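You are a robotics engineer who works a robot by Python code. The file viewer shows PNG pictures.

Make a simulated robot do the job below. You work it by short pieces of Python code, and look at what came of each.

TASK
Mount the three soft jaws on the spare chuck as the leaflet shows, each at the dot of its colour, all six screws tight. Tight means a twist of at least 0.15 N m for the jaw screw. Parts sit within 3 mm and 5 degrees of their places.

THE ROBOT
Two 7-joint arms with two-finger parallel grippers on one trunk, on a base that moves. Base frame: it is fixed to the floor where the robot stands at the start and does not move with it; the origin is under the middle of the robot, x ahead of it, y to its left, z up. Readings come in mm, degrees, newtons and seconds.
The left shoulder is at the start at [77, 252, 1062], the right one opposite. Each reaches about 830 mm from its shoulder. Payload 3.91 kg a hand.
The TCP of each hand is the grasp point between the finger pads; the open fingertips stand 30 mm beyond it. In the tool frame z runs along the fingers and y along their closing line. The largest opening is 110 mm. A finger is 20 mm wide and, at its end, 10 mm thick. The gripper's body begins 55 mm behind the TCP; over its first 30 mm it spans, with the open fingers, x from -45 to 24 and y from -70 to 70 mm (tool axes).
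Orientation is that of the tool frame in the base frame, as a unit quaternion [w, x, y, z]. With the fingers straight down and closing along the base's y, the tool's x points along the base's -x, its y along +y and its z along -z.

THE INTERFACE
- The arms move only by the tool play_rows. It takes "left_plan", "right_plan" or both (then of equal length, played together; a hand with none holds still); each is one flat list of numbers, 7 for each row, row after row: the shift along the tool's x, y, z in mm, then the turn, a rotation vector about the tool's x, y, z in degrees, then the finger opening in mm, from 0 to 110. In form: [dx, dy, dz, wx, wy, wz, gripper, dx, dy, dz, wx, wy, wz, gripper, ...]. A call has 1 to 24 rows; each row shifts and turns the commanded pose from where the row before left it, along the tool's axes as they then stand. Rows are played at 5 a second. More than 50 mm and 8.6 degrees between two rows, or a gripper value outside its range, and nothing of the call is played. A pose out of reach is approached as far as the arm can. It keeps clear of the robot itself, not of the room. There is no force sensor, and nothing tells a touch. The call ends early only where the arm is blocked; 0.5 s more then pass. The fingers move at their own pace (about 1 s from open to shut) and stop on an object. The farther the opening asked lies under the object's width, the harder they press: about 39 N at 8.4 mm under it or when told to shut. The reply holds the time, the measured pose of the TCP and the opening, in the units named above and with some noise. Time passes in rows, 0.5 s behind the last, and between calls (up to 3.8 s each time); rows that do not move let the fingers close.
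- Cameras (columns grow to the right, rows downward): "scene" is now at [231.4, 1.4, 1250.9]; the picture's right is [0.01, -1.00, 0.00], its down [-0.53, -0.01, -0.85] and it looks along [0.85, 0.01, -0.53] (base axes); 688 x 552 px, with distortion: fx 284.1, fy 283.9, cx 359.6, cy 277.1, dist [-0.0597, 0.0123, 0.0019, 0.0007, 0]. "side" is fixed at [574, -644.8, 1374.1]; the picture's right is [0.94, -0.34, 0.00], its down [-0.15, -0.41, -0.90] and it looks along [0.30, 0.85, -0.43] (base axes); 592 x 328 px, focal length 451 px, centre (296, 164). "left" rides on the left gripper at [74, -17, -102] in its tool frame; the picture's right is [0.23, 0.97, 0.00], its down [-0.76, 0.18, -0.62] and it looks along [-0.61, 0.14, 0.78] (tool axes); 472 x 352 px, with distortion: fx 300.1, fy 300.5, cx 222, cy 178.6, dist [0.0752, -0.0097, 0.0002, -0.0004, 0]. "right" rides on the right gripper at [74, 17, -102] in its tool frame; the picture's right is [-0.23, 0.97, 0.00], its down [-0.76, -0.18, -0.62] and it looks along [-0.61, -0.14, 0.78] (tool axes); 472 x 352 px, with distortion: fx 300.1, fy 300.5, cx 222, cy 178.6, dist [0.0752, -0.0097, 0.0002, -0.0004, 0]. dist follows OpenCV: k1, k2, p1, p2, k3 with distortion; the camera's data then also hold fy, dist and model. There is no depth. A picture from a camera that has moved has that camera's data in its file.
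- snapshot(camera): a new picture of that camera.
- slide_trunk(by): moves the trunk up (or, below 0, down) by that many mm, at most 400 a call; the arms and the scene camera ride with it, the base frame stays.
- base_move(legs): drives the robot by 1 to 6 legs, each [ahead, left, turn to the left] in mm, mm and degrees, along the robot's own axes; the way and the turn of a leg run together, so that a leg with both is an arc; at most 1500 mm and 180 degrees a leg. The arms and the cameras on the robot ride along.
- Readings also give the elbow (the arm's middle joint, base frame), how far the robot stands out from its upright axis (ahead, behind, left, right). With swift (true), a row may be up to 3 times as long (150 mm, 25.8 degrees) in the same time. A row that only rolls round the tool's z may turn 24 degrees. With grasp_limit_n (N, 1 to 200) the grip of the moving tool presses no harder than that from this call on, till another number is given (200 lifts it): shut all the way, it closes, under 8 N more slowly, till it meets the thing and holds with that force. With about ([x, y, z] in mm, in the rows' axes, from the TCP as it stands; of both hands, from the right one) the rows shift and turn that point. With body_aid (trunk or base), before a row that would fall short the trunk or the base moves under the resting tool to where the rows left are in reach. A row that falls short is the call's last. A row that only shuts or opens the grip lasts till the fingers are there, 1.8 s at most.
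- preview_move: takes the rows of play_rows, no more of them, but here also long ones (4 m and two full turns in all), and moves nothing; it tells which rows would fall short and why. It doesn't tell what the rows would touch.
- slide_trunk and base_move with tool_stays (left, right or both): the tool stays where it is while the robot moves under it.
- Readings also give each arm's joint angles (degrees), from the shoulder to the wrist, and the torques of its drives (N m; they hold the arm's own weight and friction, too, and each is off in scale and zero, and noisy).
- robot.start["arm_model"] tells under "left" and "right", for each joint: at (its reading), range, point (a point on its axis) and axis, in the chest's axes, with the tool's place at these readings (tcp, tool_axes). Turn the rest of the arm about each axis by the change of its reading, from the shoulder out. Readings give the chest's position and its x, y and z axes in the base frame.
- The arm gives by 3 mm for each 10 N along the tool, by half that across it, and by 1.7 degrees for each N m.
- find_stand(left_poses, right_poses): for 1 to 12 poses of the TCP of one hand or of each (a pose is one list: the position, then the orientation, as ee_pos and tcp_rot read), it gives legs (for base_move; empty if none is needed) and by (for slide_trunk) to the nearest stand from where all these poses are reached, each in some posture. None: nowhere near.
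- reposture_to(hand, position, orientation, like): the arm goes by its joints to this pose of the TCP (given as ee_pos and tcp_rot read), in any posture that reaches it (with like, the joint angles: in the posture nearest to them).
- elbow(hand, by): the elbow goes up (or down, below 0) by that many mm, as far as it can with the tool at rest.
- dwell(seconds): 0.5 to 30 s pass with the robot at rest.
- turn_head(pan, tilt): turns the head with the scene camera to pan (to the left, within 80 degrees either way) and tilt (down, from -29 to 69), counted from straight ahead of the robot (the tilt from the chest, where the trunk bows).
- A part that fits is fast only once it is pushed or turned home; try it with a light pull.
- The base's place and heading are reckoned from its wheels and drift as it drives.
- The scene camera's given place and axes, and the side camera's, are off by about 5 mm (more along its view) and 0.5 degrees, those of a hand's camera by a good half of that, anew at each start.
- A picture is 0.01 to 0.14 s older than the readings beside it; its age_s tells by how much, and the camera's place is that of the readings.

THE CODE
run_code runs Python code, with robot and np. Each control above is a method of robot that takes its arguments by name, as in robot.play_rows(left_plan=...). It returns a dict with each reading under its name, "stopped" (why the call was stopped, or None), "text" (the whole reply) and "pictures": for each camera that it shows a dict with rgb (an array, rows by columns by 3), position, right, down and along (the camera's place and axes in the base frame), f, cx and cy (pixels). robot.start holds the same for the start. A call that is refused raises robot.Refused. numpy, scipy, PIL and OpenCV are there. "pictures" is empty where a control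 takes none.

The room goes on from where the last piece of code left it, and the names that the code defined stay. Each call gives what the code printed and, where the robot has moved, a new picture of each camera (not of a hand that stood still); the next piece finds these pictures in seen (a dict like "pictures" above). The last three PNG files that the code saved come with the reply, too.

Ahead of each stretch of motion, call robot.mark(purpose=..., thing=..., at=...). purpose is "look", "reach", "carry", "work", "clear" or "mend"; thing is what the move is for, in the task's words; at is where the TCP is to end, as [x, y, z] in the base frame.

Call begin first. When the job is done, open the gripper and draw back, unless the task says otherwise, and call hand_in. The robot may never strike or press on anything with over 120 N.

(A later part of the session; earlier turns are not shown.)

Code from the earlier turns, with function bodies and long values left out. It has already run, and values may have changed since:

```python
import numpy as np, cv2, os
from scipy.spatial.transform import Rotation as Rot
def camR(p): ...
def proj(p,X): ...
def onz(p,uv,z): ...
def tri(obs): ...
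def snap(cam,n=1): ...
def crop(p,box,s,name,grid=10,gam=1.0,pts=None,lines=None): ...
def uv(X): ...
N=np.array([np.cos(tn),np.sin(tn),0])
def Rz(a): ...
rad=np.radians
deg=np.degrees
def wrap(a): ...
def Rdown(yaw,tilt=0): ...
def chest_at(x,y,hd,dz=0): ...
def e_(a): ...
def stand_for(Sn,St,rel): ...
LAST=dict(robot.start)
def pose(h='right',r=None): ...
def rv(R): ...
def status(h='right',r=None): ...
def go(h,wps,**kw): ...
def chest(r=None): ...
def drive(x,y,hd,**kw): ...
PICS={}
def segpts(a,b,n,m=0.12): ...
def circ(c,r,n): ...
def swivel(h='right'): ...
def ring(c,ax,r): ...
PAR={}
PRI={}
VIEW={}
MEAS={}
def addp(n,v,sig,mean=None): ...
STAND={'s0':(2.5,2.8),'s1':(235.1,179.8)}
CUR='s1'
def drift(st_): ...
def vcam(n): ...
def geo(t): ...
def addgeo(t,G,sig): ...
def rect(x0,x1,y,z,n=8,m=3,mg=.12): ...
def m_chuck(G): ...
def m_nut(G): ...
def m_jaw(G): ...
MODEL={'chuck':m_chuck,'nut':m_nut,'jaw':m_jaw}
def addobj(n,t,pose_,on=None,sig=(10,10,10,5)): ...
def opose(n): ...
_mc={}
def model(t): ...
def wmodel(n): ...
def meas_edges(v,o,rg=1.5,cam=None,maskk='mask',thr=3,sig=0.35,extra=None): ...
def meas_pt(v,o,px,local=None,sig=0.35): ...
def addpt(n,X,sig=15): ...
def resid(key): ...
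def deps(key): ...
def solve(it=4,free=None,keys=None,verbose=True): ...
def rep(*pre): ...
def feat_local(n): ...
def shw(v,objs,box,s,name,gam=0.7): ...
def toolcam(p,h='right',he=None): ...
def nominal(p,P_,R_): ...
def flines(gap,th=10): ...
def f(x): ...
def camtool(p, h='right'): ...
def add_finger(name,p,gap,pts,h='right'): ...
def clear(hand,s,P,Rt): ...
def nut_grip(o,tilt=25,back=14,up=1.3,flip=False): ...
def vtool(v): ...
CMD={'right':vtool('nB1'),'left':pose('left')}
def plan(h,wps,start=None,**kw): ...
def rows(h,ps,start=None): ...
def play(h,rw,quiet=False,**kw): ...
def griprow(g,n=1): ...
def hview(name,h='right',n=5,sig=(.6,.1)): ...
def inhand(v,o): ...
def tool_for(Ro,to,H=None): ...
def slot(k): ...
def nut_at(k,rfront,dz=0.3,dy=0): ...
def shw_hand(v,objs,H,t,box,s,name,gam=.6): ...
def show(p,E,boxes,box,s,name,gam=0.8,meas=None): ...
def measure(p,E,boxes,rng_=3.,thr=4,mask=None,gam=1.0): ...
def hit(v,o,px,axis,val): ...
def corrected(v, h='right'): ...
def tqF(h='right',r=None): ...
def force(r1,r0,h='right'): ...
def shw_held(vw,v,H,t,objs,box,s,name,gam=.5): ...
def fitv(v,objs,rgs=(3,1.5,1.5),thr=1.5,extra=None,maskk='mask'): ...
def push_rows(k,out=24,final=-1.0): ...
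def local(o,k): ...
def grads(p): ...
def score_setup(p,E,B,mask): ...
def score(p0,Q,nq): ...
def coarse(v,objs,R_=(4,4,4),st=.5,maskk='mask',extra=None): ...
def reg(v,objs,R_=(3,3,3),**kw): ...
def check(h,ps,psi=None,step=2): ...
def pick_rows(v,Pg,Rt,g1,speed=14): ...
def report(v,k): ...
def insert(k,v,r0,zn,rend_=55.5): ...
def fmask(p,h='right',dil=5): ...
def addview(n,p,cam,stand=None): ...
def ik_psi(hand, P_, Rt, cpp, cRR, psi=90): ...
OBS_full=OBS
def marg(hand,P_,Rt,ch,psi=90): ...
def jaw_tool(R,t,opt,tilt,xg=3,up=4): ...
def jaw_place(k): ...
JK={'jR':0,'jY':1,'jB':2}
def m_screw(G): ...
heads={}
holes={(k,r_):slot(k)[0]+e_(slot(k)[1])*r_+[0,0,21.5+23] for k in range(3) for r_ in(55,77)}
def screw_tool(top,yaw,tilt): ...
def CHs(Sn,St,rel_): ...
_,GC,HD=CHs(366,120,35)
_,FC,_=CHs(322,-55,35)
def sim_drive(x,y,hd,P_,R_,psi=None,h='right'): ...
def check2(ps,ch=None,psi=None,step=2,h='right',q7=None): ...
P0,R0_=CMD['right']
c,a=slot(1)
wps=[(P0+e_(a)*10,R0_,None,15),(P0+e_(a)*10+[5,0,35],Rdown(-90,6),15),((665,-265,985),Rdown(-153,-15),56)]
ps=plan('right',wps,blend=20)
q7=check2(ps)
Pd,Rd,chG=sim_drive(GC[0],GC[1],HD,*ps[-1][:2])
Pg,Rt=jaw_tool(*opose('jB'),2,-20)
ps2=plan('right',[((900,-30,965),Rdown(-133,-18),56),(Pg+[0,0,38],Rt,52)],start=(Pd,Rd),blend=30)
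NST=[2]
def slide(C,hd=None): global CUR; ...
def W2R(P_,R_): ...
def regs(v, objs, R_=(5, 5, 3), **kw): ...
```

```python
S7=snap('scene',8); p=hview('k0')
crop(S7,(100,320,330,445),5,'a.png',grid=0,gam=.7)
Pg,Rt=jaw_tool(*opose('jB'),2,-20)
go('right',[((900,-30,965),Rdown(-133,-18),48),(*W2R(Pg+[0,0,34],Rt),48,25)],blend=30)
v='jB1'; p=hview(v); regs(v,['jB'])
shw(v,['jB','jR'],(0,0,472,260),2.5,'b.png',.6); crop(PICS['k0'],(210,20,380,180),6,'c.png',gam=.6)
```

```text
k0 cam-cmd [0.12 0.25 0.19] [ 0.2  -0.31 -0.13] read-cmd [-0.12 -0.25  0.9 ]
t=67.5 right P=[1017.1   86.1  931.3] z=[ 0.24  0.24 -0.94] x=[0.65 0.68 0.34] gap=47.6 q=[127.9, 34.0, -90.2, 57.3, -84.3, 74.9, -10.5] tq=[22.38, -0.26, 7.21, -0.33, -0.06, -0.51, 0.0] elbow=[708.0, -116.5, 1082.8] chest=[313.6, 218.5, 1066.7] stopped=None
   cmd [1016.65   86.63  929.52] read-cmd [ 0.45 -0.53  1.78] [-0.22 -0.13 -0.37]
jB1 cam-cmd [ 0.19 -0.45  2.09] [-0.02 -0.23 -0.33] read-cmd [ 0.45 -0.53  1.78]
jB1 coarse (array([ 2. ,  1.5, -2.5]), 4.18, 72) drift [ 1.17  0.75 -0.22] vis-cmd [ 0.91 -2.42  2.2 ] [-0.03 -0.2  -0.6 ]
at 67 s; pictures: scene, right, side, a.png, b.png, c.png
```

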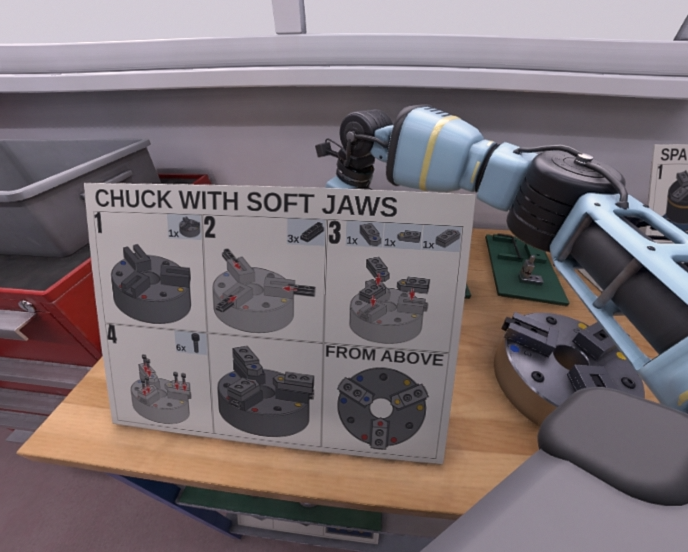

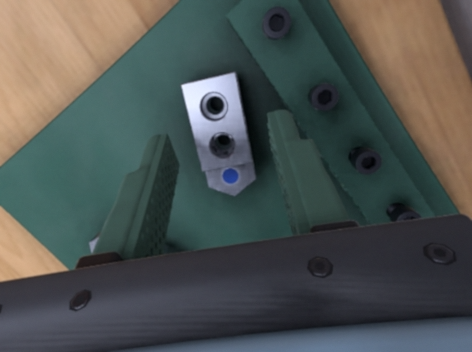

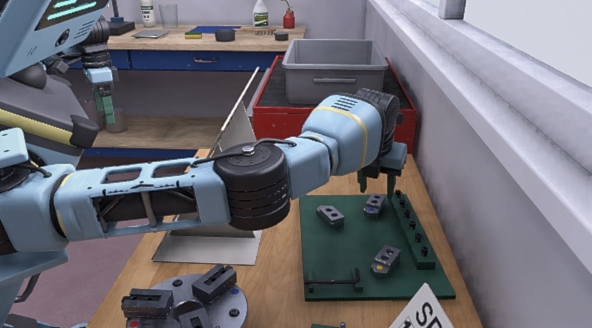

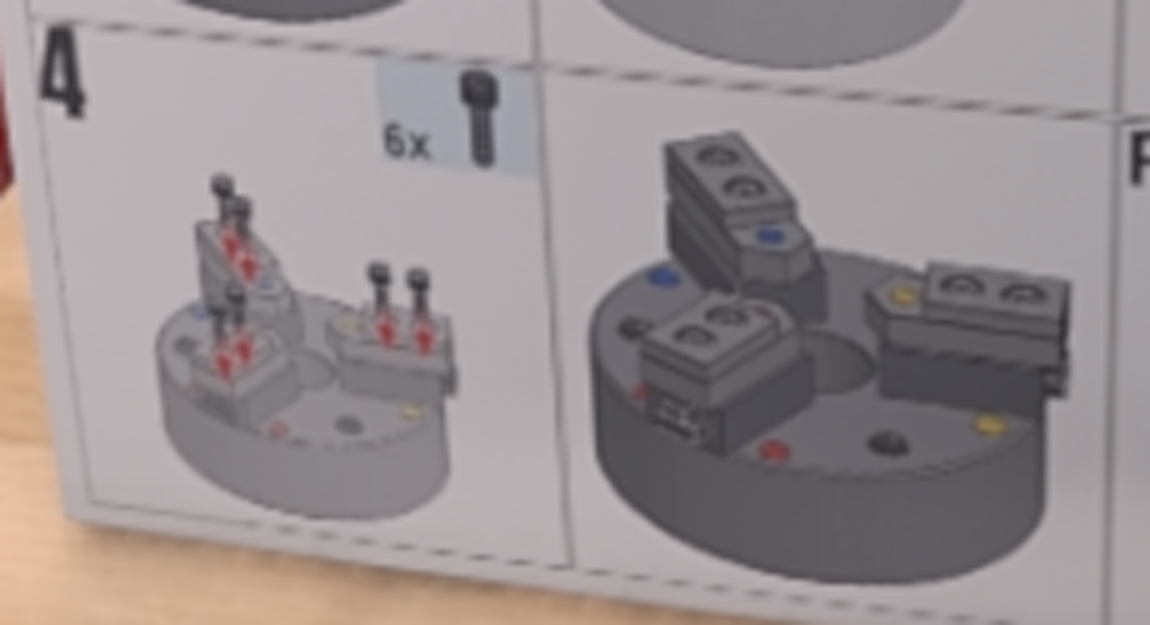

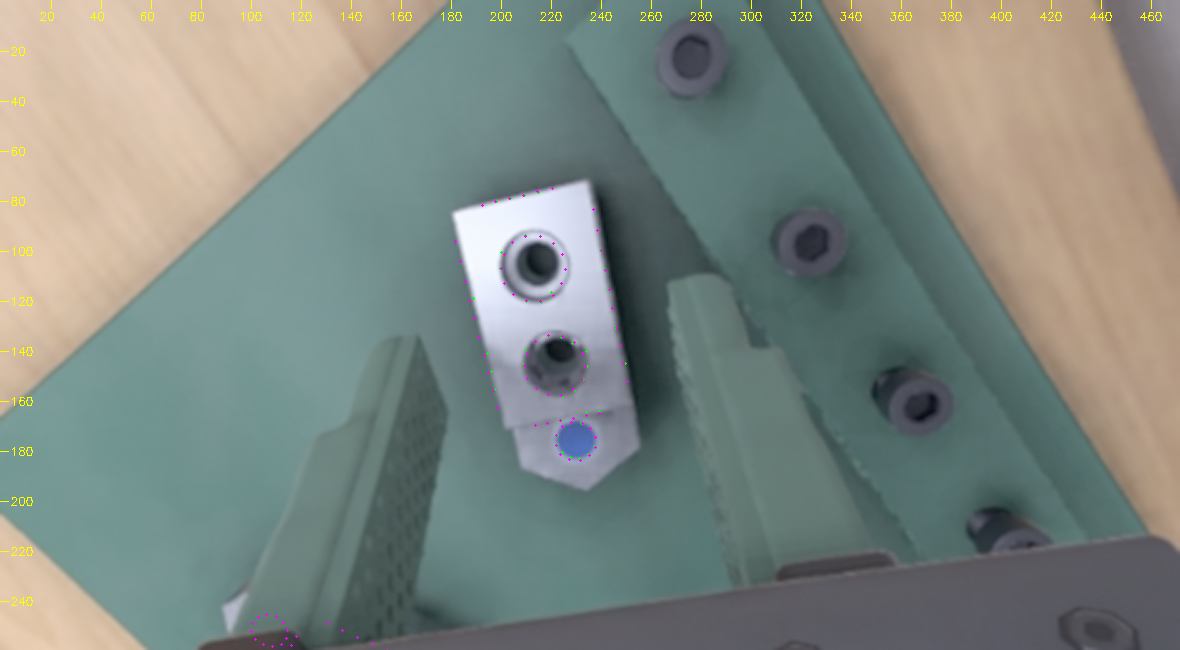

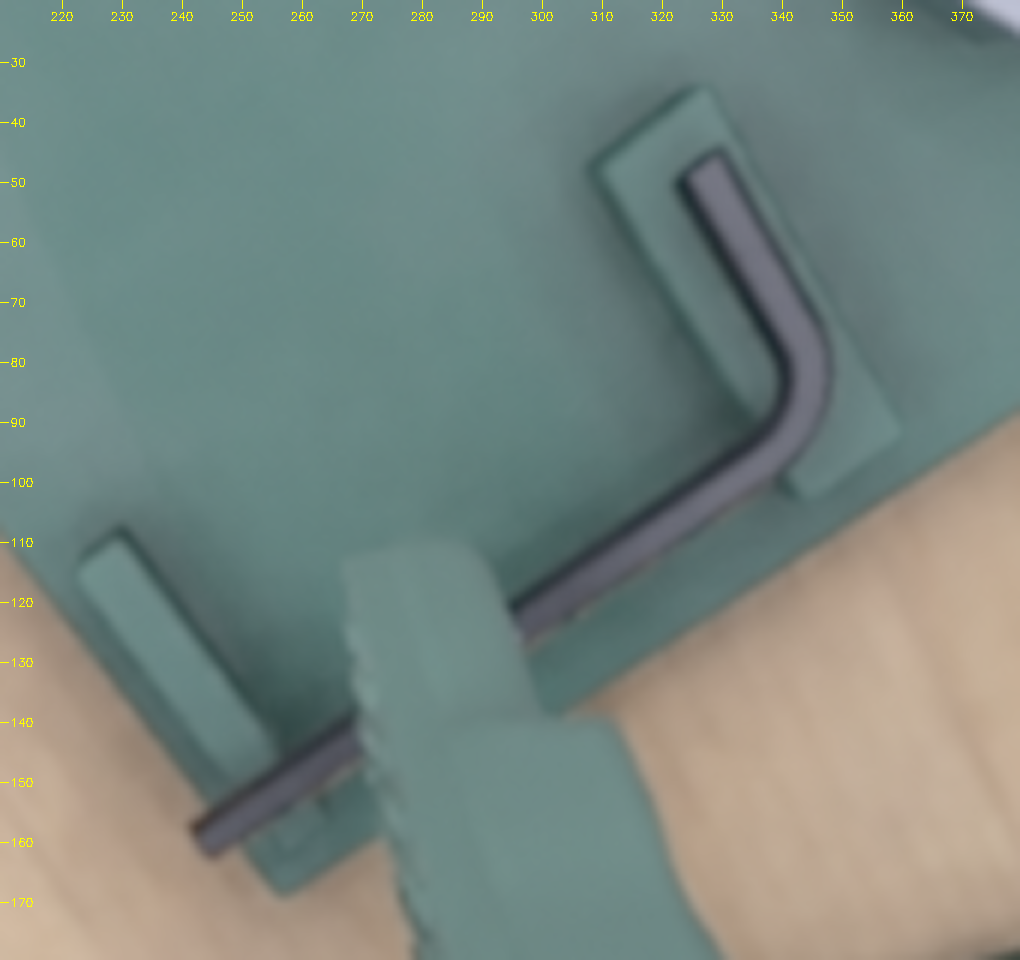

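```python
def m_jaw(G):
    Es=rect(-G['xr'],G['xf'],G['w'],G['H'],10,6)+[circ((s*G['hs'],0,G['H']),G['cr'],14) for s in(-1,1)]+[circ((G['xd'],0,G['hn']),G['dr'],12)]
    for s in(-1,1): Es+=[segpts((G['xs'],s*G['w'],G['hn']),(G['xn'],0,G['hn']),5,.2),segpts((G['xf']+2,s*G['w'],G['hn']),(G['xs'],s*G['w'],G['hn']),3,.25)]
    I=np.eye(3);O=np.zeros(3)
    return np.concatenate(Es),[(I,O,(-G['xr'],-G['w'],0),(G['xf'],G['w'],G['H']))]
print(hit(v,'jB',[(208.5,187.3),(234.3,195.7),(256,178.8),(230.3,175.3)],2,15.5)); print(hit(v,'jB',[(180.7,84.5),(235.7,71.5),(252.7,161),(201,171.3),(213.8,105.7),(222,144.7)],2,22.8))
G=geo('jaw'); G.update(xs=37,xn=46,cr=7.5,xf=23); MODEL['jaw']=m_jaw; _mc.clear(); addgeo('jaw',G,2)
jk=[k for k in MEAS if k[1] in('jY','jR','jB') and MEAS[k]['k']=='e']
for k in [k for k in MEAS if k[1] in('jY','jR','jB') and MEAS[k]['k']=='p']: del MEAS[k]
for rg in (2.5,1.5):
    for k in jk: meas_edges(k[0],k[1],rg,thr=2)
    meas_edges('D0','jY',1.2); meas_edges('D0','jB',1.2); meas_edges('D0','jR',1.2)
    solve(3)
rep('he_r','o_j','g_j','matz','s2','o_c'); print(vtool(v)[0]-CMD['right'][0])
rk=onz(vcam(v),[(226.5,16),(300,124),(365,217)],876); print(uv(rk)); print(hit(v,'jB',[(226.5,16),(300,124),(365,217)],2,16))
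shw(v,['jB'],(160,50,290,210),7,'a.png',.7)
crop(p,(250,0,400,185),6,'b.png',gam=.5)
```

```text
[[ 36.62 -14.71  15.5 ]
 [ 45.26   0.04  15.5 ]
 [ 36.88  15.43  15.5 ]
 [ 31.57   0.4   15.5 ]]
[[-26.13 -14.25  22.8 ]
 [-26.05  15.99  22.8 ]
 [ 23.38  15.75  22.8 ]
 [ 23.48 -15.3   22.8 ]
 [-11.64   0.74  22.8 ]
 [ 10.41   0.42  22.8 ]]
median px 0.2 last step 0.089
median px 0.199 last step 0.101
he_right [-0.   -3.54  0.77  0.39  0.36 -0.26] +- [0.15 0.23 0.29 0.04 0.05 0.04]
matz [859.98] +- [0.44]
o_chuck [ 599.66 -132.53  905.57  157.13] +- [0.21 0.21 0.38 0.06]
g_jaw {'xr': 26.04, 'xf': 23.41, 'w': 15.18, 'H': 22.84, 'hs': 10.96, 'cr': 7.13, 'xd': 31.84, 'hn': 15.23, 'dr': 4.84, 'xs': 36.99, 'xn': 46.08} +- [0.07 0.07 0.04 0.18 0.04 0.03 0.08 0.19 0.03 0.16 0.16]
o_jY [ 950.66  -84.      0.01 -142.72] +- [0.37 0.31 0.05 0.2 ]
o_jR [913.81  78.82  -0.02  97.22] +- [0.38 0.31 0.05 0.13]
o_jB [1024.81   95.97    0.   -133.5 ] +- [0.54 0.37 0.05 0.13]
s2 [-0.04  0.13 -0.18] +- [0.89 1.7  0.13]
[-0.34 -2.64  2.54]
[[984.7 443.7 876. ]
 [984.1 374.8 876. ]
 [983.2 303.5 876. ]]
[[-53.    16.09  16.  ]
 [  9.29  45.57  16.  ]
 [ 73.91  75.8   16.  ]]
at 67 s; pictures: a.png, b.png
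```

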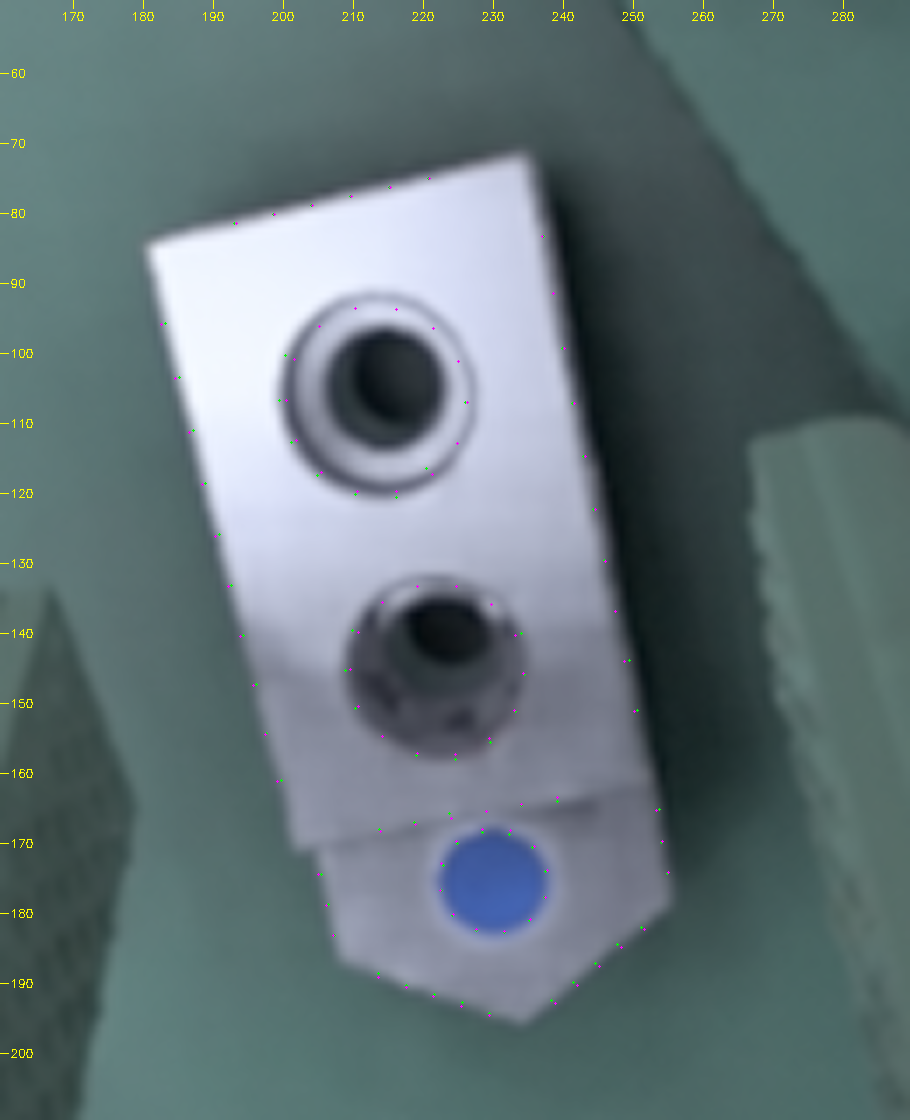

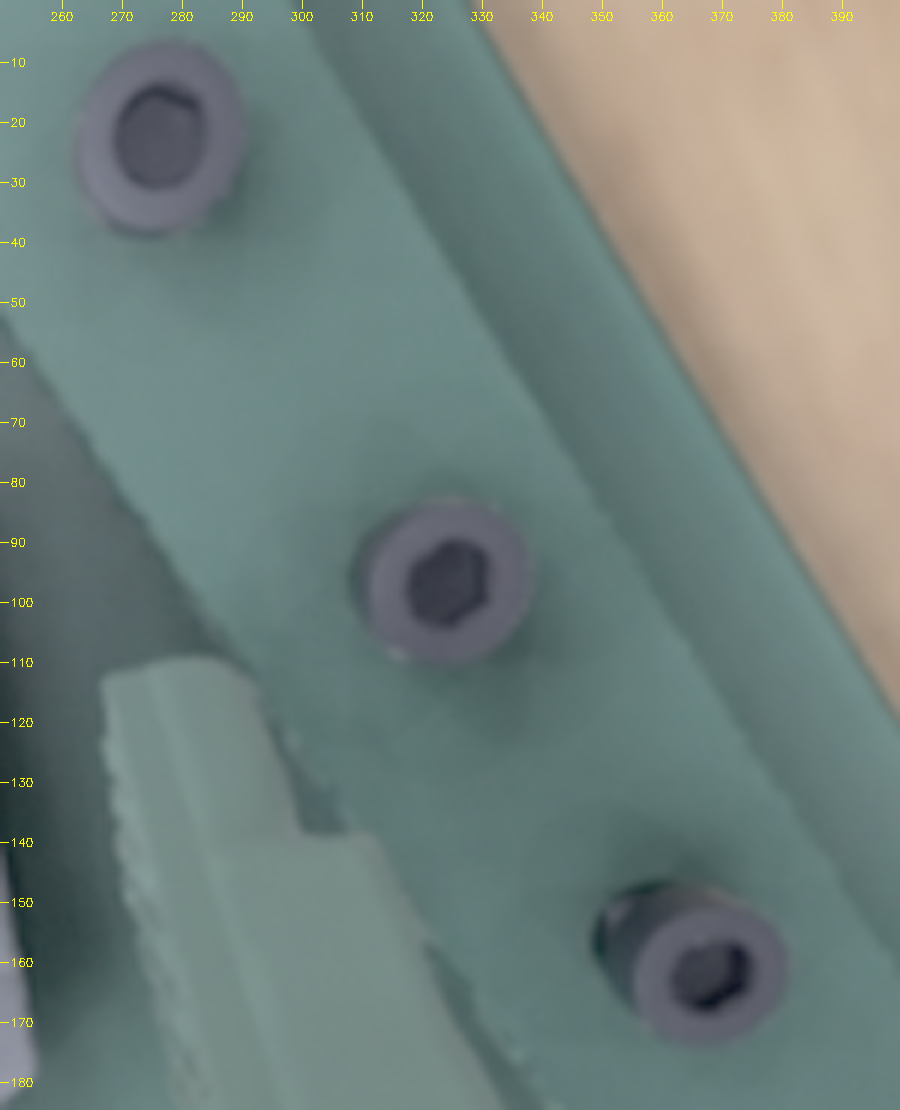

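```python
Pg,Rt=jaw_tool(*opose('jB'),2,-20,xg=6,up=4.5); play('right',pick_rows('jB1',Pg,Rt,40))
v='jB2'; p=hview(v); reg(v,['jB'])
HR,Ht=inhand(v,'jB'); print(HR,Ht); del MEAS[(v,'jB')]
shw(v,['jB'],(140,50,320,240),6,'a.png',.7)
```

```text
t=69.2 right P=[1013.4   85.8  894.2] z=[ 0.24  0.25 -0.94] x=[0.64 0.69 0.34] gap=29.8 q=[124.5, 35.1, -90.6, 59.3, -85.4, 71.5, -10.7] tq=[21.52, -1.05, 7.47, -0.24, 0.07, -0.38, -0.03] elbow=[705.3, -123.7, 1067.1] chest=[313.6, 218.6, 1066.7] stopped=None
   cmd [1013.95   86.82  893.55] read-cmd [-0.55 -1.02  0.65] [-0.23 -0.36 -0.05]
jB2 cam-cmd [ 0.46 -1.81  1.9 ] [-0.1  -0.5  -0.06] read-cmd [-0.55 -1.02  0.65]
jB2 coarse (array([-0.5,  0.5, -1. ]), 3.88, 73) vis-cmd [-0.79 -2.99  2.18] [-0.1  -0.44 -0.26] sd [0.23 0.23 0.18 0.09 0.09 0.08]
[[-0.94 -0.01  0.34]
 [-0.    1.    0.  ]
 [-0.34  0.   -0.94]] [ 3.5   0.02 39.36]
at 69 s; pictures: scene, right, side, a.png
```

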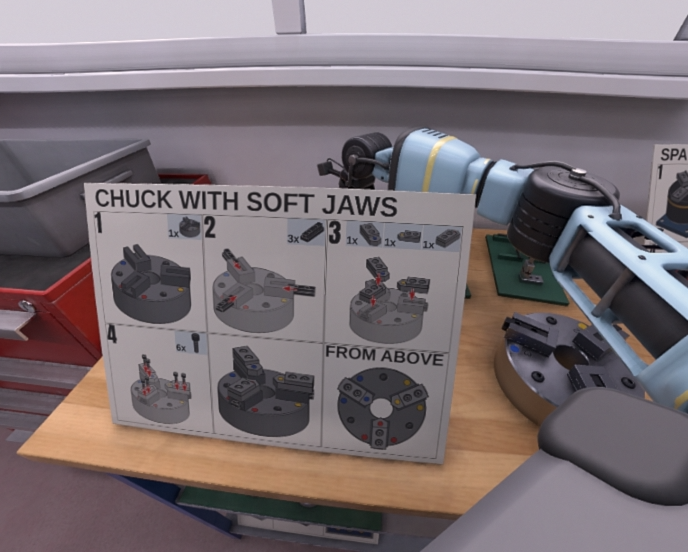

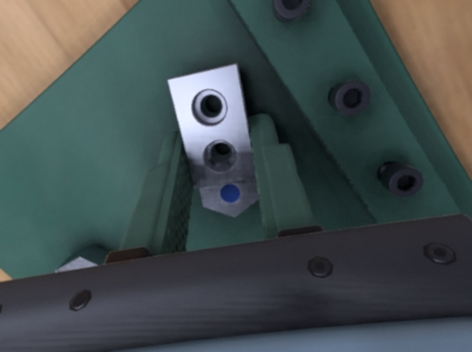

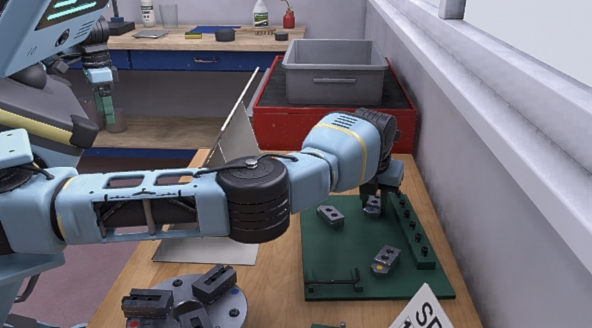

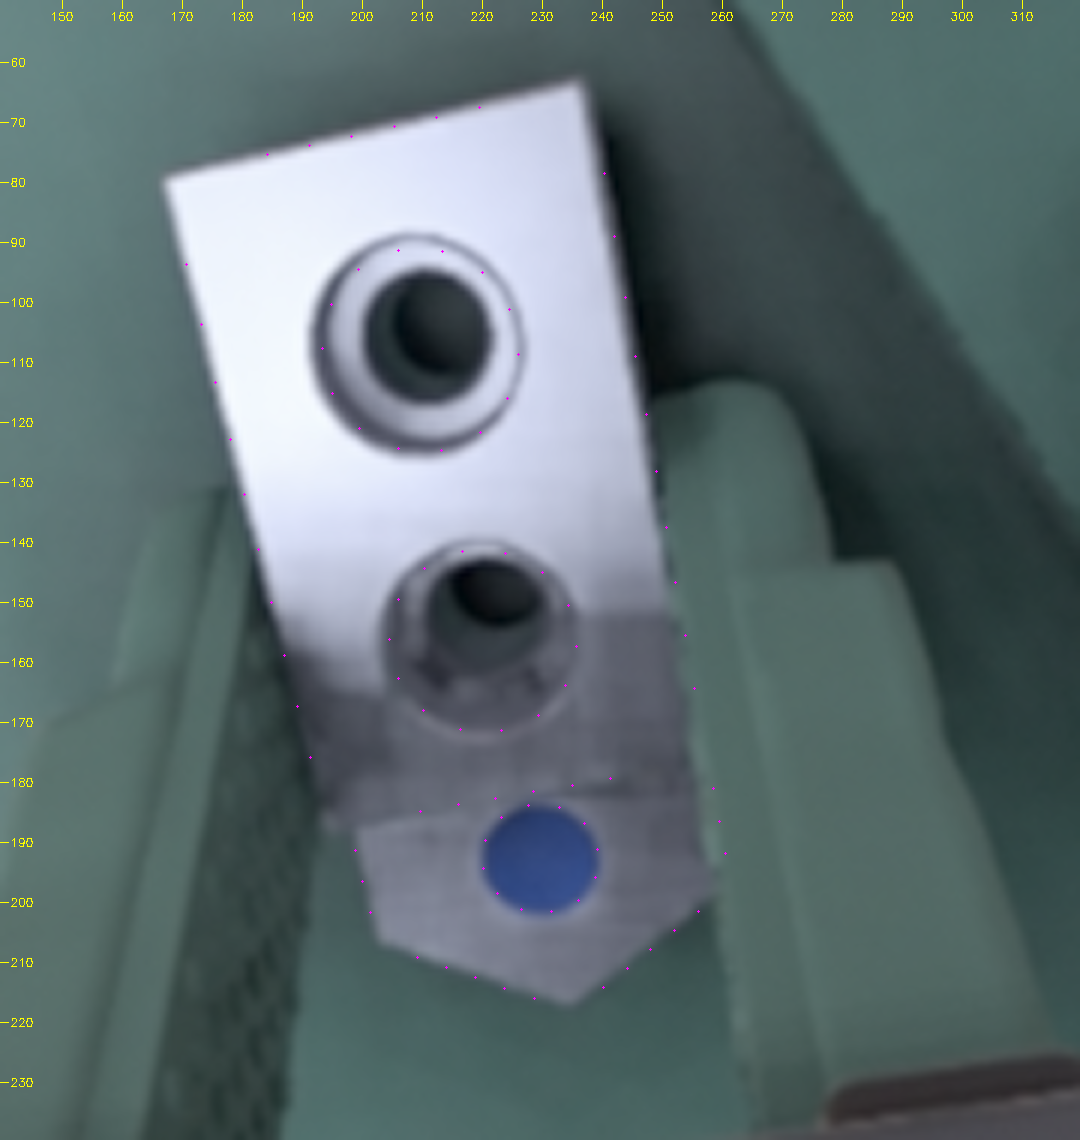

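```python
hh=hit(v,'jB',[(209.3,107.2),(219.7,156)],2,22.8); print(hh); DX=hh[:,0].mean()
def jaw_at(k,dz=0.,dx=0.):
    R,t=jaw_place(k); return tool_for(R,t+R@[-DX+dx,0,dz])
P0,R0_=CMD['right']; P1=P0+[-8,-8,50]
Pd,Rd,chF=sim_drive(FC[0],FC[1],HD,P1,R0_)
Ph,Rh=jaw_at(2,14)
ps=plan('right',[((760,-105,985),Rh,None),(Ph+[6,2,10],Rh,None),(Ph,Rh,None,20)],start=(Pd,Rd),blend=30); check2(ps,chF)
```

```text
[[-11.37  -0.01  22.8 ]
 [ 10.67  -0.03  22.8 ]]
[1006.   79.  944.] [65. 47.]
[984.  48. 944.] [72. 54.]
[962.  18. 944.] [80. 62.]
[939. -12. 944.] [88. 70.]
[917. -43. 944.] [96. 78.]
[895. -73. 944.] [104.  86.]
[886. -75. 946.] [130  39 -91  65 -84  76  -7] [111.  91.] 
[827. -89. 964.] [134  49 -92  85 -86  77   7] [125. 107.] 
[ 749. -104.  984.] [140  59 -94 105 -86  79  22] [121.  80.] 
[ 669. -102.  986.] [145  65 -95 123 -85  81  33] [136.  76.] 
[ 639. -103.  977.] [145  68 -96 129 -86  80  38] [149.  76.]
at 69 s; pictures: none, as the robot has not moved
```

```python
robot.mark(purpose='carry',thing='blue soft jaw',at=[float(x) for x in jaw_at(2)[0]])
go('right',[(P0+[0,0,20],R0_,None),(P1,R0_,None)],v=22,blend=10,quiet=True)
slide(FC)
go('right',[((760,-105,985),Rh,None),(*W2R(Ph+[6,2,10],Rh),None),(*W2R(Ph,Rh),None,20)],blend=30); r0=LAST
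def heldmask(p,t,H,boxes,dil=5,h='right'):
    tc=toolcam(p,h); m=np.zeros(p['rgb'].shape[:2],np.uint8)
    for lo,hi in boxes:
        c_=np.array([(x,y,z) for x in np.linspace(lo[0],hi[0],3) for y in(lo[1],hi[1]) for z in(lo[2],hi[2])])@H[0].T+H[1]
        cv2.fillConvexPoly(m,cv2.convexHull(proj(tc,c_).round().astype(np.int32)),1)
    return cv2.dilate(m,np.ones((dil,dil)))>0
JBOX=[((-26,-15,0),(24,15,23)),((24,-15,0),(46,15,15.5))]
def jview(v,first=False):
    p=hview(v); p['mask']=p['mask']|heldmask(p,'jaw',(HR,Ht),JBOX)
    (regs if first else reg)(v,['chuck']); return p
def jreport(v,k):
    P_,R_=vtool(v); R,t=jaw_place(k); Ro=R.T@R_@HR; to=R.T@(P_+R_@(Ht+HR@[DX,0,0])-t); print('jaw offset (to nose, left, up)',to,Rot.from_matrix(Ro).as_euler('xyz',degrees=True))
v='pB1'; p=jview(v,True); jreport(v,2)
shw_hand(v,['chuck'],(HR,Ht),'jaw',(80,20,380,260),4,'a.png',.7)
```

```text
[146.5, 59.8, 12.5] None head pan, tilt: [-29.9, 40.1]
t=72.7 right P=[896.7 -74.3 945.3] z=[ 0.24  0.25 -0.94] x=[0.64 0.68 0.34] gap=29.8 q=[130.0, 36.8, -91.3, 61.3, -82.9, 75.6, -9.9] tq=[22.12, -0.73, 8.23, -0.47, 0.03, -0.56, -0.04] elbow=[592.9, -284.8, 1091.7] chest=[205.9, 72.1, 1066.4] stopped=None
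t=74.9 right P=[ 638.6 -102.4  977.2] z=[ 0.28  0.21 -0.94] x=[0.74 0.57 0.35] gap=29.8 q=[138.8, 67.8, -90.3, 130.4, -88.4, 81.3, 38.5] tq=[11.32, -2.87, 8.08, -1.98, -0.24, -0.36, 0.01] elbow=[482.6, -431.0, 1105.6] chest=[205.1, 70.0, 1073.8] stopped=None
   cmd [ 639.56 -101.9   976.83] read-cmd [-0.96 -0.5   0.37] [ 0.1  -0.45  0.05]
pB1 cam-cmd [-0.39 -1.19 -0.86] [ 0.23 -0.61  0.07] read-cmd [-0.96 -0.5   0.37]
pB1 coarse (array([-1. , -0.5,  0. ]), 4.39, 47) drift [-0.83  1.33 -0.15] vis-cmd [-1.69 -0.44 -0.21] [ 0.23 -0.62 -0.08]
jaw offset (to nose, left, up) [-0.26 -0.83 13.98] [0.19 0.63 0.11]
at 75 s; pictures: scene, right, left, side, a.png
```

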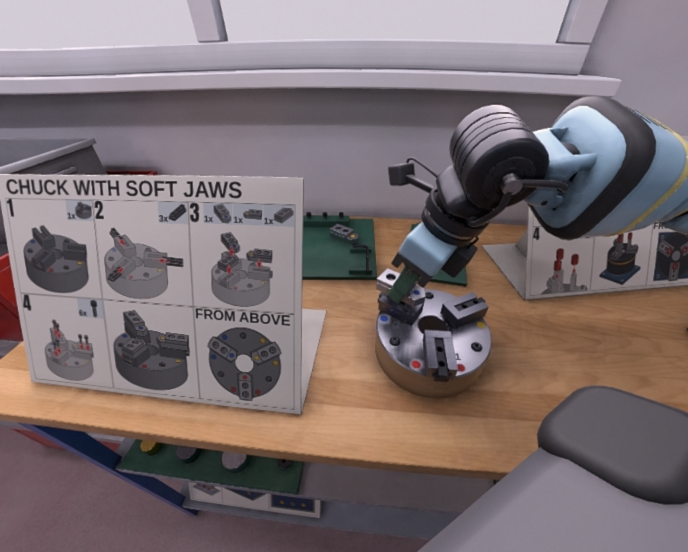

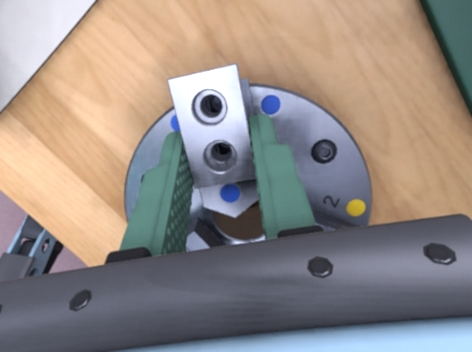

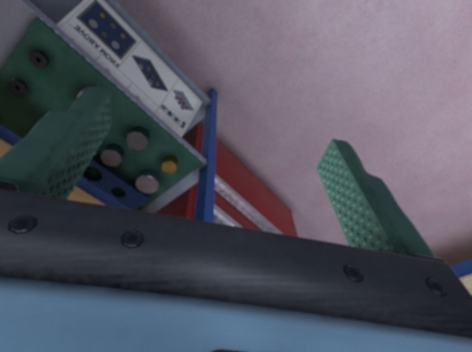

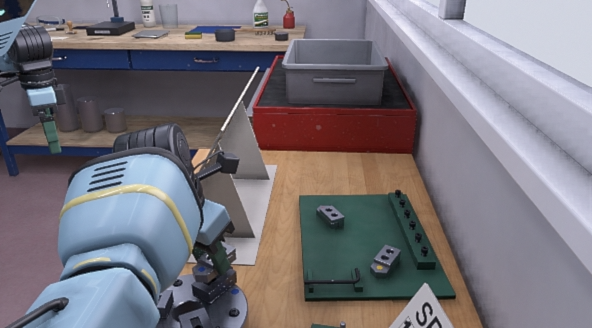

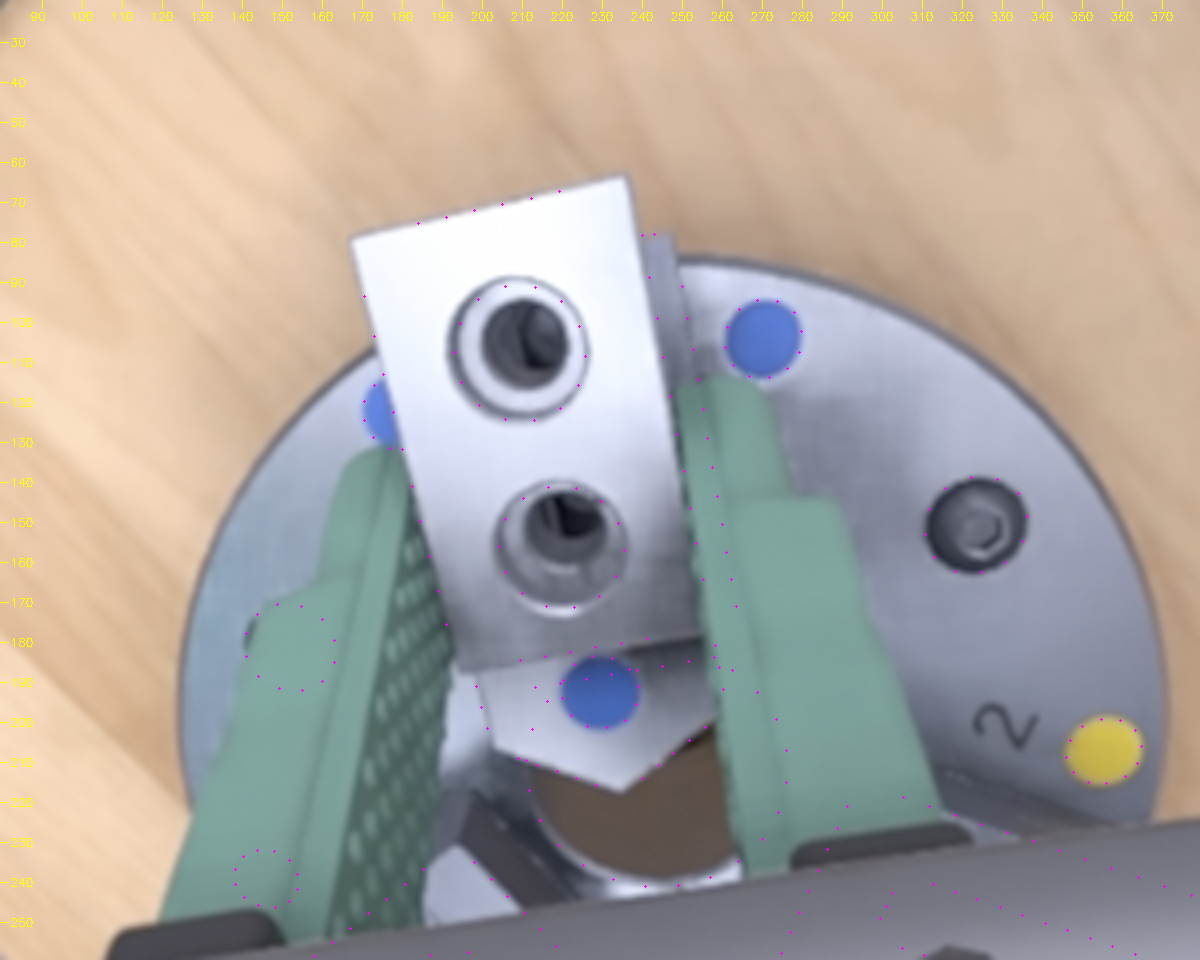

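```python
cf=corrected(v)
go('right',[(*cf(*jaw_at(2,1.5)),None)],v=6); print(force(LAST,r0))
v='pB2'; p=jview(v); jreport(v,2)
shw_hand(v,['chuck'],(HR,Ht),'jaw',(140,40,320,240),6,'a.png',.6)
```

```text
t=76.2 right P=[ 640.7 -101.3  964.9] z=[ 0.27  0.2  -0.94] x=[0.74 0.58 0.34] gap=29.8 q=[137.3, 67.6, -91.0, 130.3, -89.6, 80.6, 38.4] tq=[11.71, -2.07, 8.13, -1.77, -0.33, -0.41, 0.0] elbow=[487.4, -426.9, 1102.6] chest=[205.1, 70.0, 1073.8] stopped=None
   cmd [ 640.22 -102.56  964.55] read-cmd [0.48 1.26 0.35] [ 0.03 -0.55  0.13]
[-1.17 -2.    1.28]
pB2 cam-cmd [0.94 2.29 1.13] [ 0.16 -0.5   0.26] read-cmd [0.48 1.26 0.35]
pB2 coarse (array([1., 0., 1.]), 3.99, 39) vis-cmd [-0.76  0.52  0.04] [ 0.12 -0.51  0.09] sd [0.27 0.29 0.21 0.09 0.08 0.06]
jaw offset (to nose, left, up) [-1.23 -0.24  1.71] [ 0.02 -0.15  0.17]
at 76 s; pictures: scene, right, side, a.png
```

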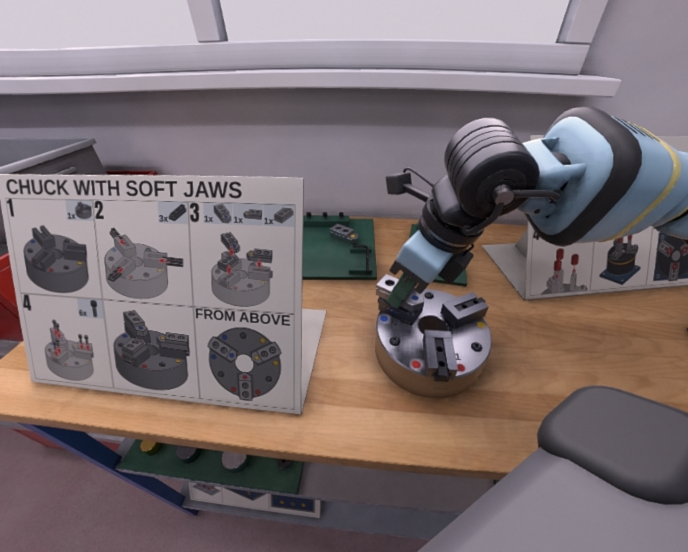

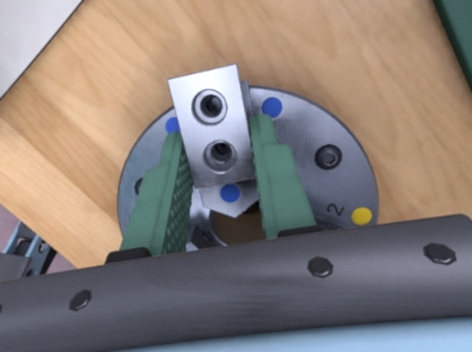

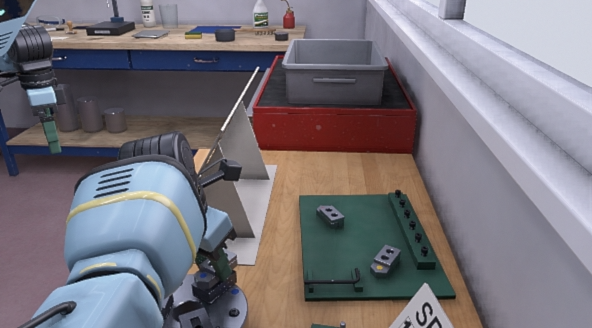

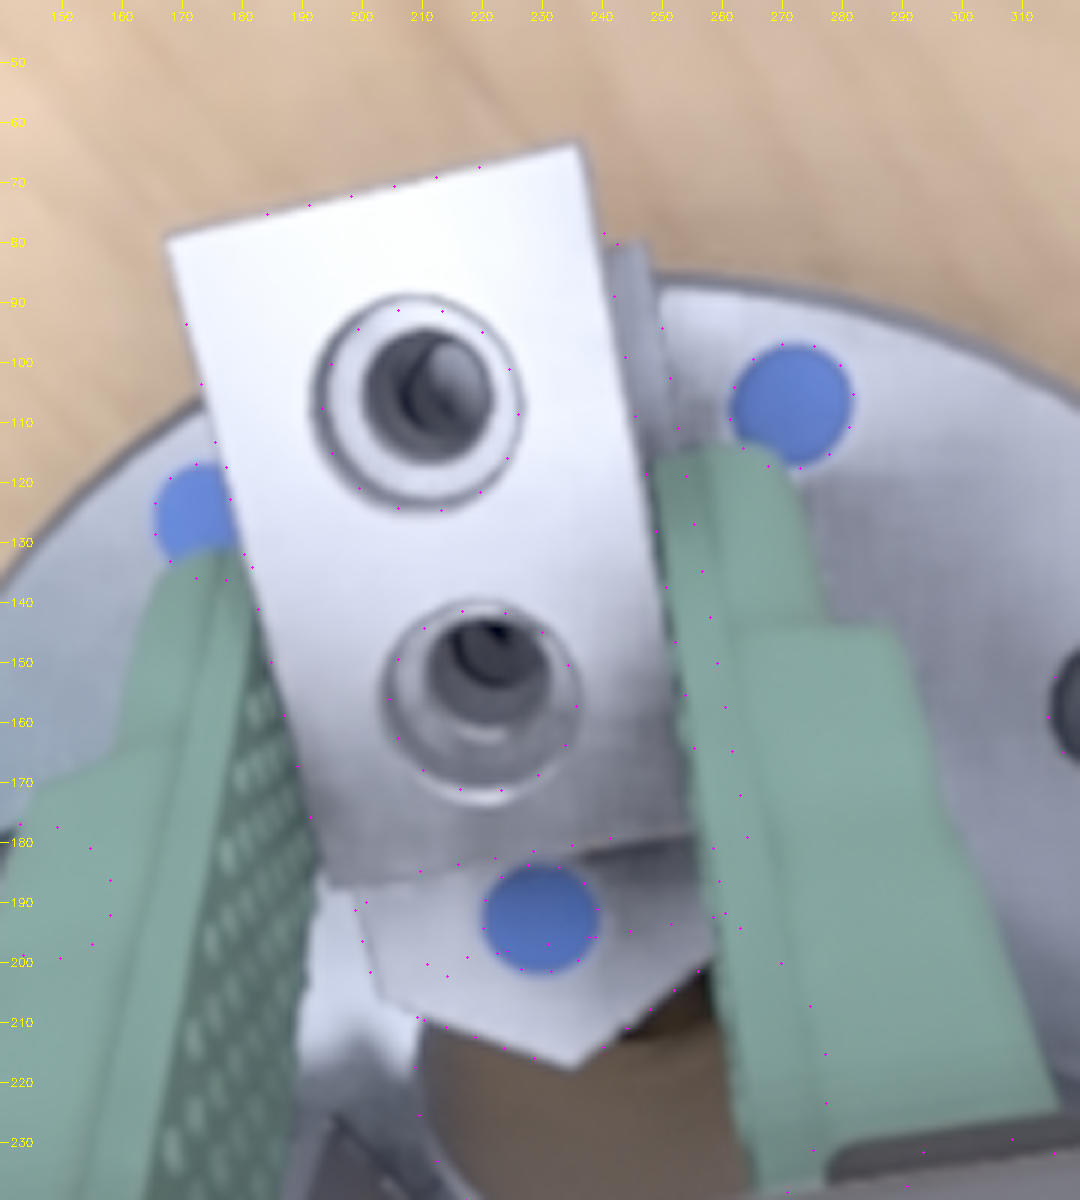

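```python
cf=corrected(v)
go('right',[(*cf(*jaw_at(2,1.2)),None),(*cf(*jaw_at(2,-0.5)),None)],v=2,blend=0); print(force(LAST,r0))
v='pB3'; p=jview(v); jreport(v,2)
def hole_overlay(v,k,box,s,name):
    c,a=slot(k); L=[]
    for r_ in(55,77):
        for z,rr in((17.8,4.05),(4,3.4)): L.append(proj(vcam(v),circ(c+e_(a)*r_+[0,0,z],rr,30)[np.r_[:30,0],:3]))
    crop(VIEW[v],box,s,name,gam=.6,lines=L)
hole_overlay(v,2,(180,80,250,180),11,'a.png'); crop(p,(180,80,250,180),11,'b.png',gam=.6)
```

```text
t=77.2 right P=[ 638.1 -102.1  962.6] z=[ 0.27  0.2  -0.94] x=[0.75 0.57 0.34] gap=29.8 q=[137.1, 67.8, -91.0, 130.7, -90.0, 80.6, 39.1] tq=[11.23, -1.86, 7.94, -1.69, -0.34, -0.45, -0.02] elbow=[484.8, -427.2, 1100.7] chest=[205.0, 70.0, 1073.8] stopped=None
   cmd [ 639.29 -103.52  962.29] read-cmd [-1.19  1.42  0.31] [-0.03 -0.4  -0.06]
[-1.17 -2.28  0.39]
pB3 cam-cmd [-0.76  0.81  0.98] [-0.04 -0.41 -0.09] read-cmd [-1.19  1.42  0.31]
pB3 coarse (array([ 0. , -0.5, -1. ]), 4.31, 44) vis-cmd [-1.16  0.89  0.54] [-0.04 -0.47 -0.23] sd [0.26 0.28 0.18 0.09 0.08 0.06]
jaw offset (to nose, left, up) [ 0.18 -0.38 -0.04] [ 0.1  -0.12 -0.32]
at 77 s; pictures: scene, side, a.png, b.png
```

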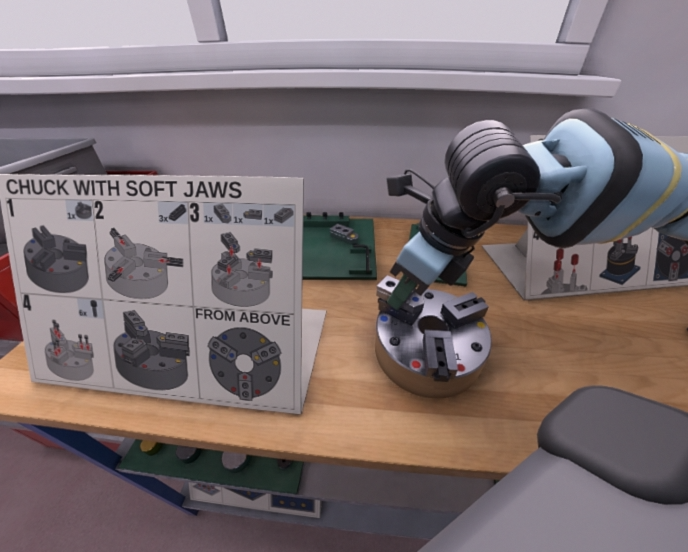

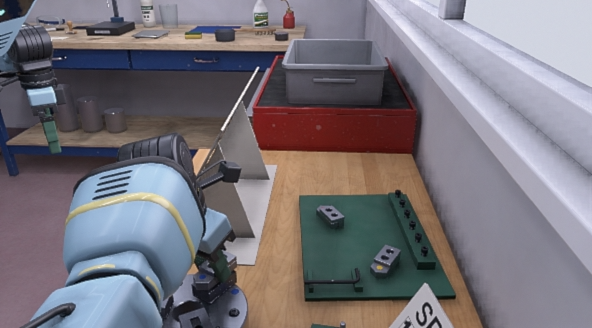

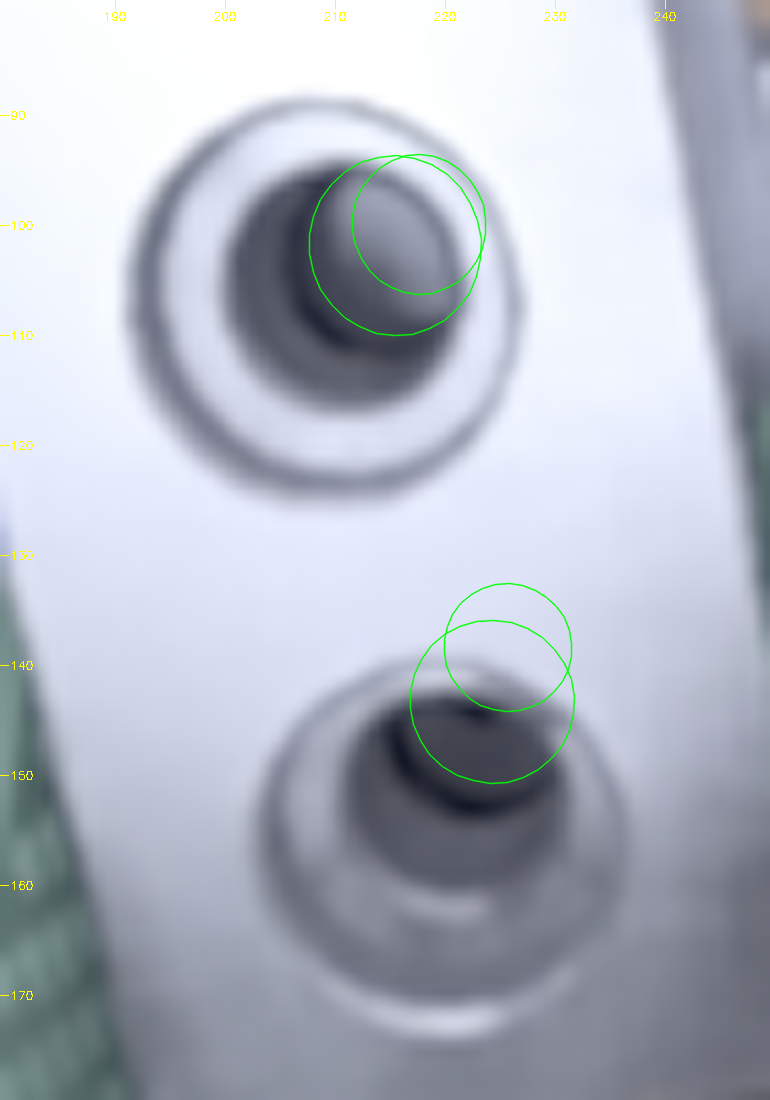

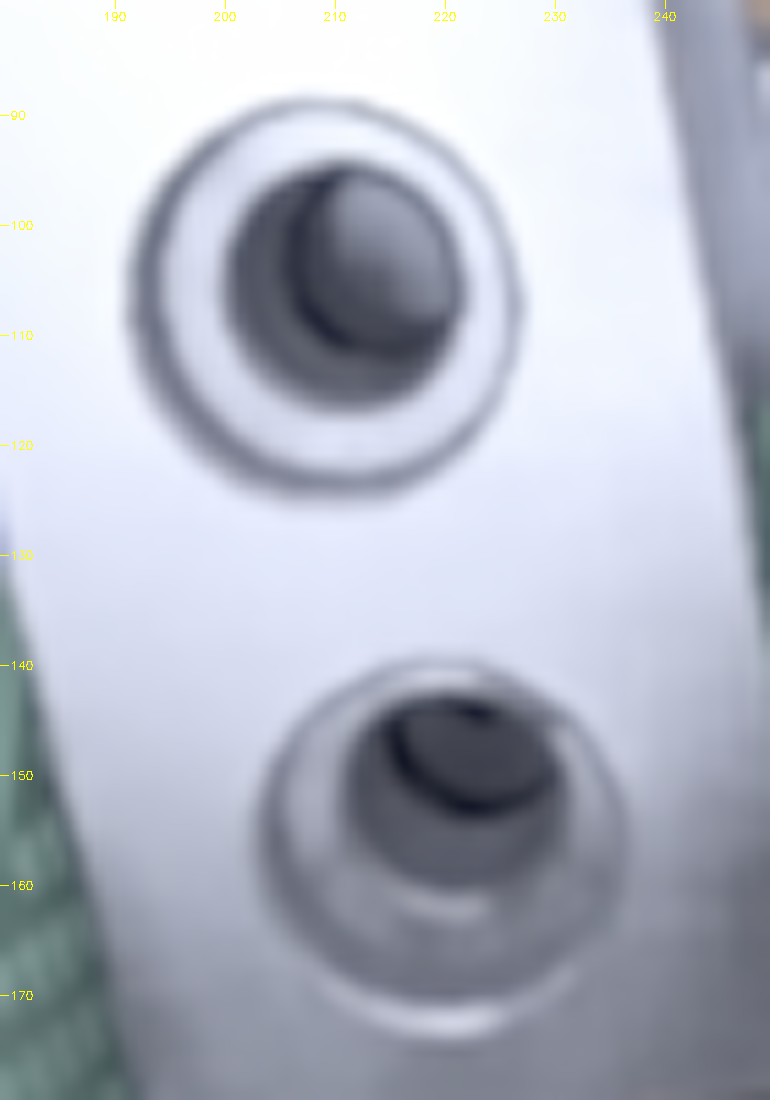

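```python
robot.mark(purpose='clear',thing='blue soft jaw',at=[float(x) for x in CMD['right'][0]+[0,0,35]])
P0,R0_=CMD['right']
play('right',np.r_[griprow(46),rows('right',plan('right',[(P0+[0,0,36],R0_,52)],v=20,g0=46))])
def placed(name,k):
    R,t=jaw_place(k); addobj(name,'jaw',[*(t+R@[-DX,0,0]),deg(np.arctan2(R[1,0],R[0,0]))],None,(2,2,.1,2))
def jlocal(name,k):
    R,t=jaw_place(k); Ro,to=opose(name); return R.T@(to+Ro@[DX,0,0]-t),wrap(PAR['o_'+name][3]-deg(np.arctan2(R[1,0],R[0,0])))
def objmask(v,o,boxes,dil=5):
    p=vcam(v); R,t=opose(o); m=np.zeros(p['rgb'].shape[:2],np.uint8)
    for lo,hi in boxes:
        c_=np.array([(x,y,z) for x in np.linspace(lo[0],hi[0],3) for y in(lo[1],hi[1]) for z in(lo[2],hi[2])])@R.T+t
        cc=(c_-p['position'])@camR(p).T; ok=(cc[:,2]>15)&(np.hypot(cc[:,0],cc[:,1])<2*cc[:,2])
        if ok.sum()>2: cv2.fillConvexPoly(m,cv2.convexHull(proj(p,c_[ok]).round().astype(np.int32)),1)
    return cv2.dilate(m,np.ones((dil,dil)))>0
PLACED=[]
def covered(v): 
    m=np.zeros(VIEW[v]['mask'].shape,bool)
    for o in PLACED: m|=objmask(v,o,JBOX)
    return m
def check_placed(v,name,k):
    hview(v); placed(name,k); PLACED.append(name); reg(v,['chuck'],extra=covered(v))
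    for rg in(2.5,1.5): meas_edges(v,name,rg,thr=2); solve(2,free=['o_'+name],verbose=False)
    print(name,jlocal(name,k))
check_placed('pB4','JB',2); shw('pB4',['chuck','JB'],(100,20,380,260),4,'a.png')
for tl in(-12,-15,-18,-21):
    print(tl,[round(marg('right',jaw_tool(*opose('jY'),2,tl,6,4.5)[0]+[0,0,dz],jaw_tool(*opose('jY'),2,tl)[1],chest()),1) for dz in(0,35)],[round(marg('right',jaw_tool(*jaw_place(1),2,tl,6,4.5)[0]+[0,0,dz],jaw_tool(*jaw_place(1),2,tl)[1],chest()),1) for dz in(0,35)])
```

```text
t=79.2 right P=[ 638.3 -101.8  998.4] z=[ 0.27  0.2  -0.94] x=[0.75 0.57 0.34] gap=51.7 q=[140.1, 66.6, -87.6, 128.5, -85.0, 84.7, 38.4] tq=[11.96, -2.34, 8.01, -1.98, -0.22, -0.28, -0.09] elbow=[485.9, -424.8, 1112.9] chest=[205.0, 70.0, 1073.8] stopped=None
   cmd [ 639.29 -103.52  998.29] read-cmd [-0.99  1.72  0.11] [-0.01 -0.37 -0.2 ]
pB4 cam-cmd [0.39 1.7  0.38] [ 0.02 -0.4  -0.19] read-cmd [-0.99  1.72  0.11]
pB4 coarse (array([0.5, 0. , 0. ]), 4.14, 75) vis-cmd [-1.29  0.98  0.3 ] [-0.03 -0.41 -0.34] sd [0.3  0.32 0.2  0.08 0.08 0.05]
JB (array([ 0.06,  0.18, -0.05]), np.float64(-1.1032277322906054))
-12 [np.float64(3.4), np.float64(2.2)] [np.float64(8.5), np.float64(6.1)]
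-15 [np.float64(7.8), np.float64(7.0)] [np.float64(5.8), np.float64(3.4)]
-18 [np.float64(11.0), np.float64(10.4)] [np.float64(3.0), np.float64(0.6)]
-21 [np.float64(13.6), np.float64(13.2)] [np.float64(0.2), np.float64(-2.2)]
at 79 s; pictures: scene, right, side, a.png
```

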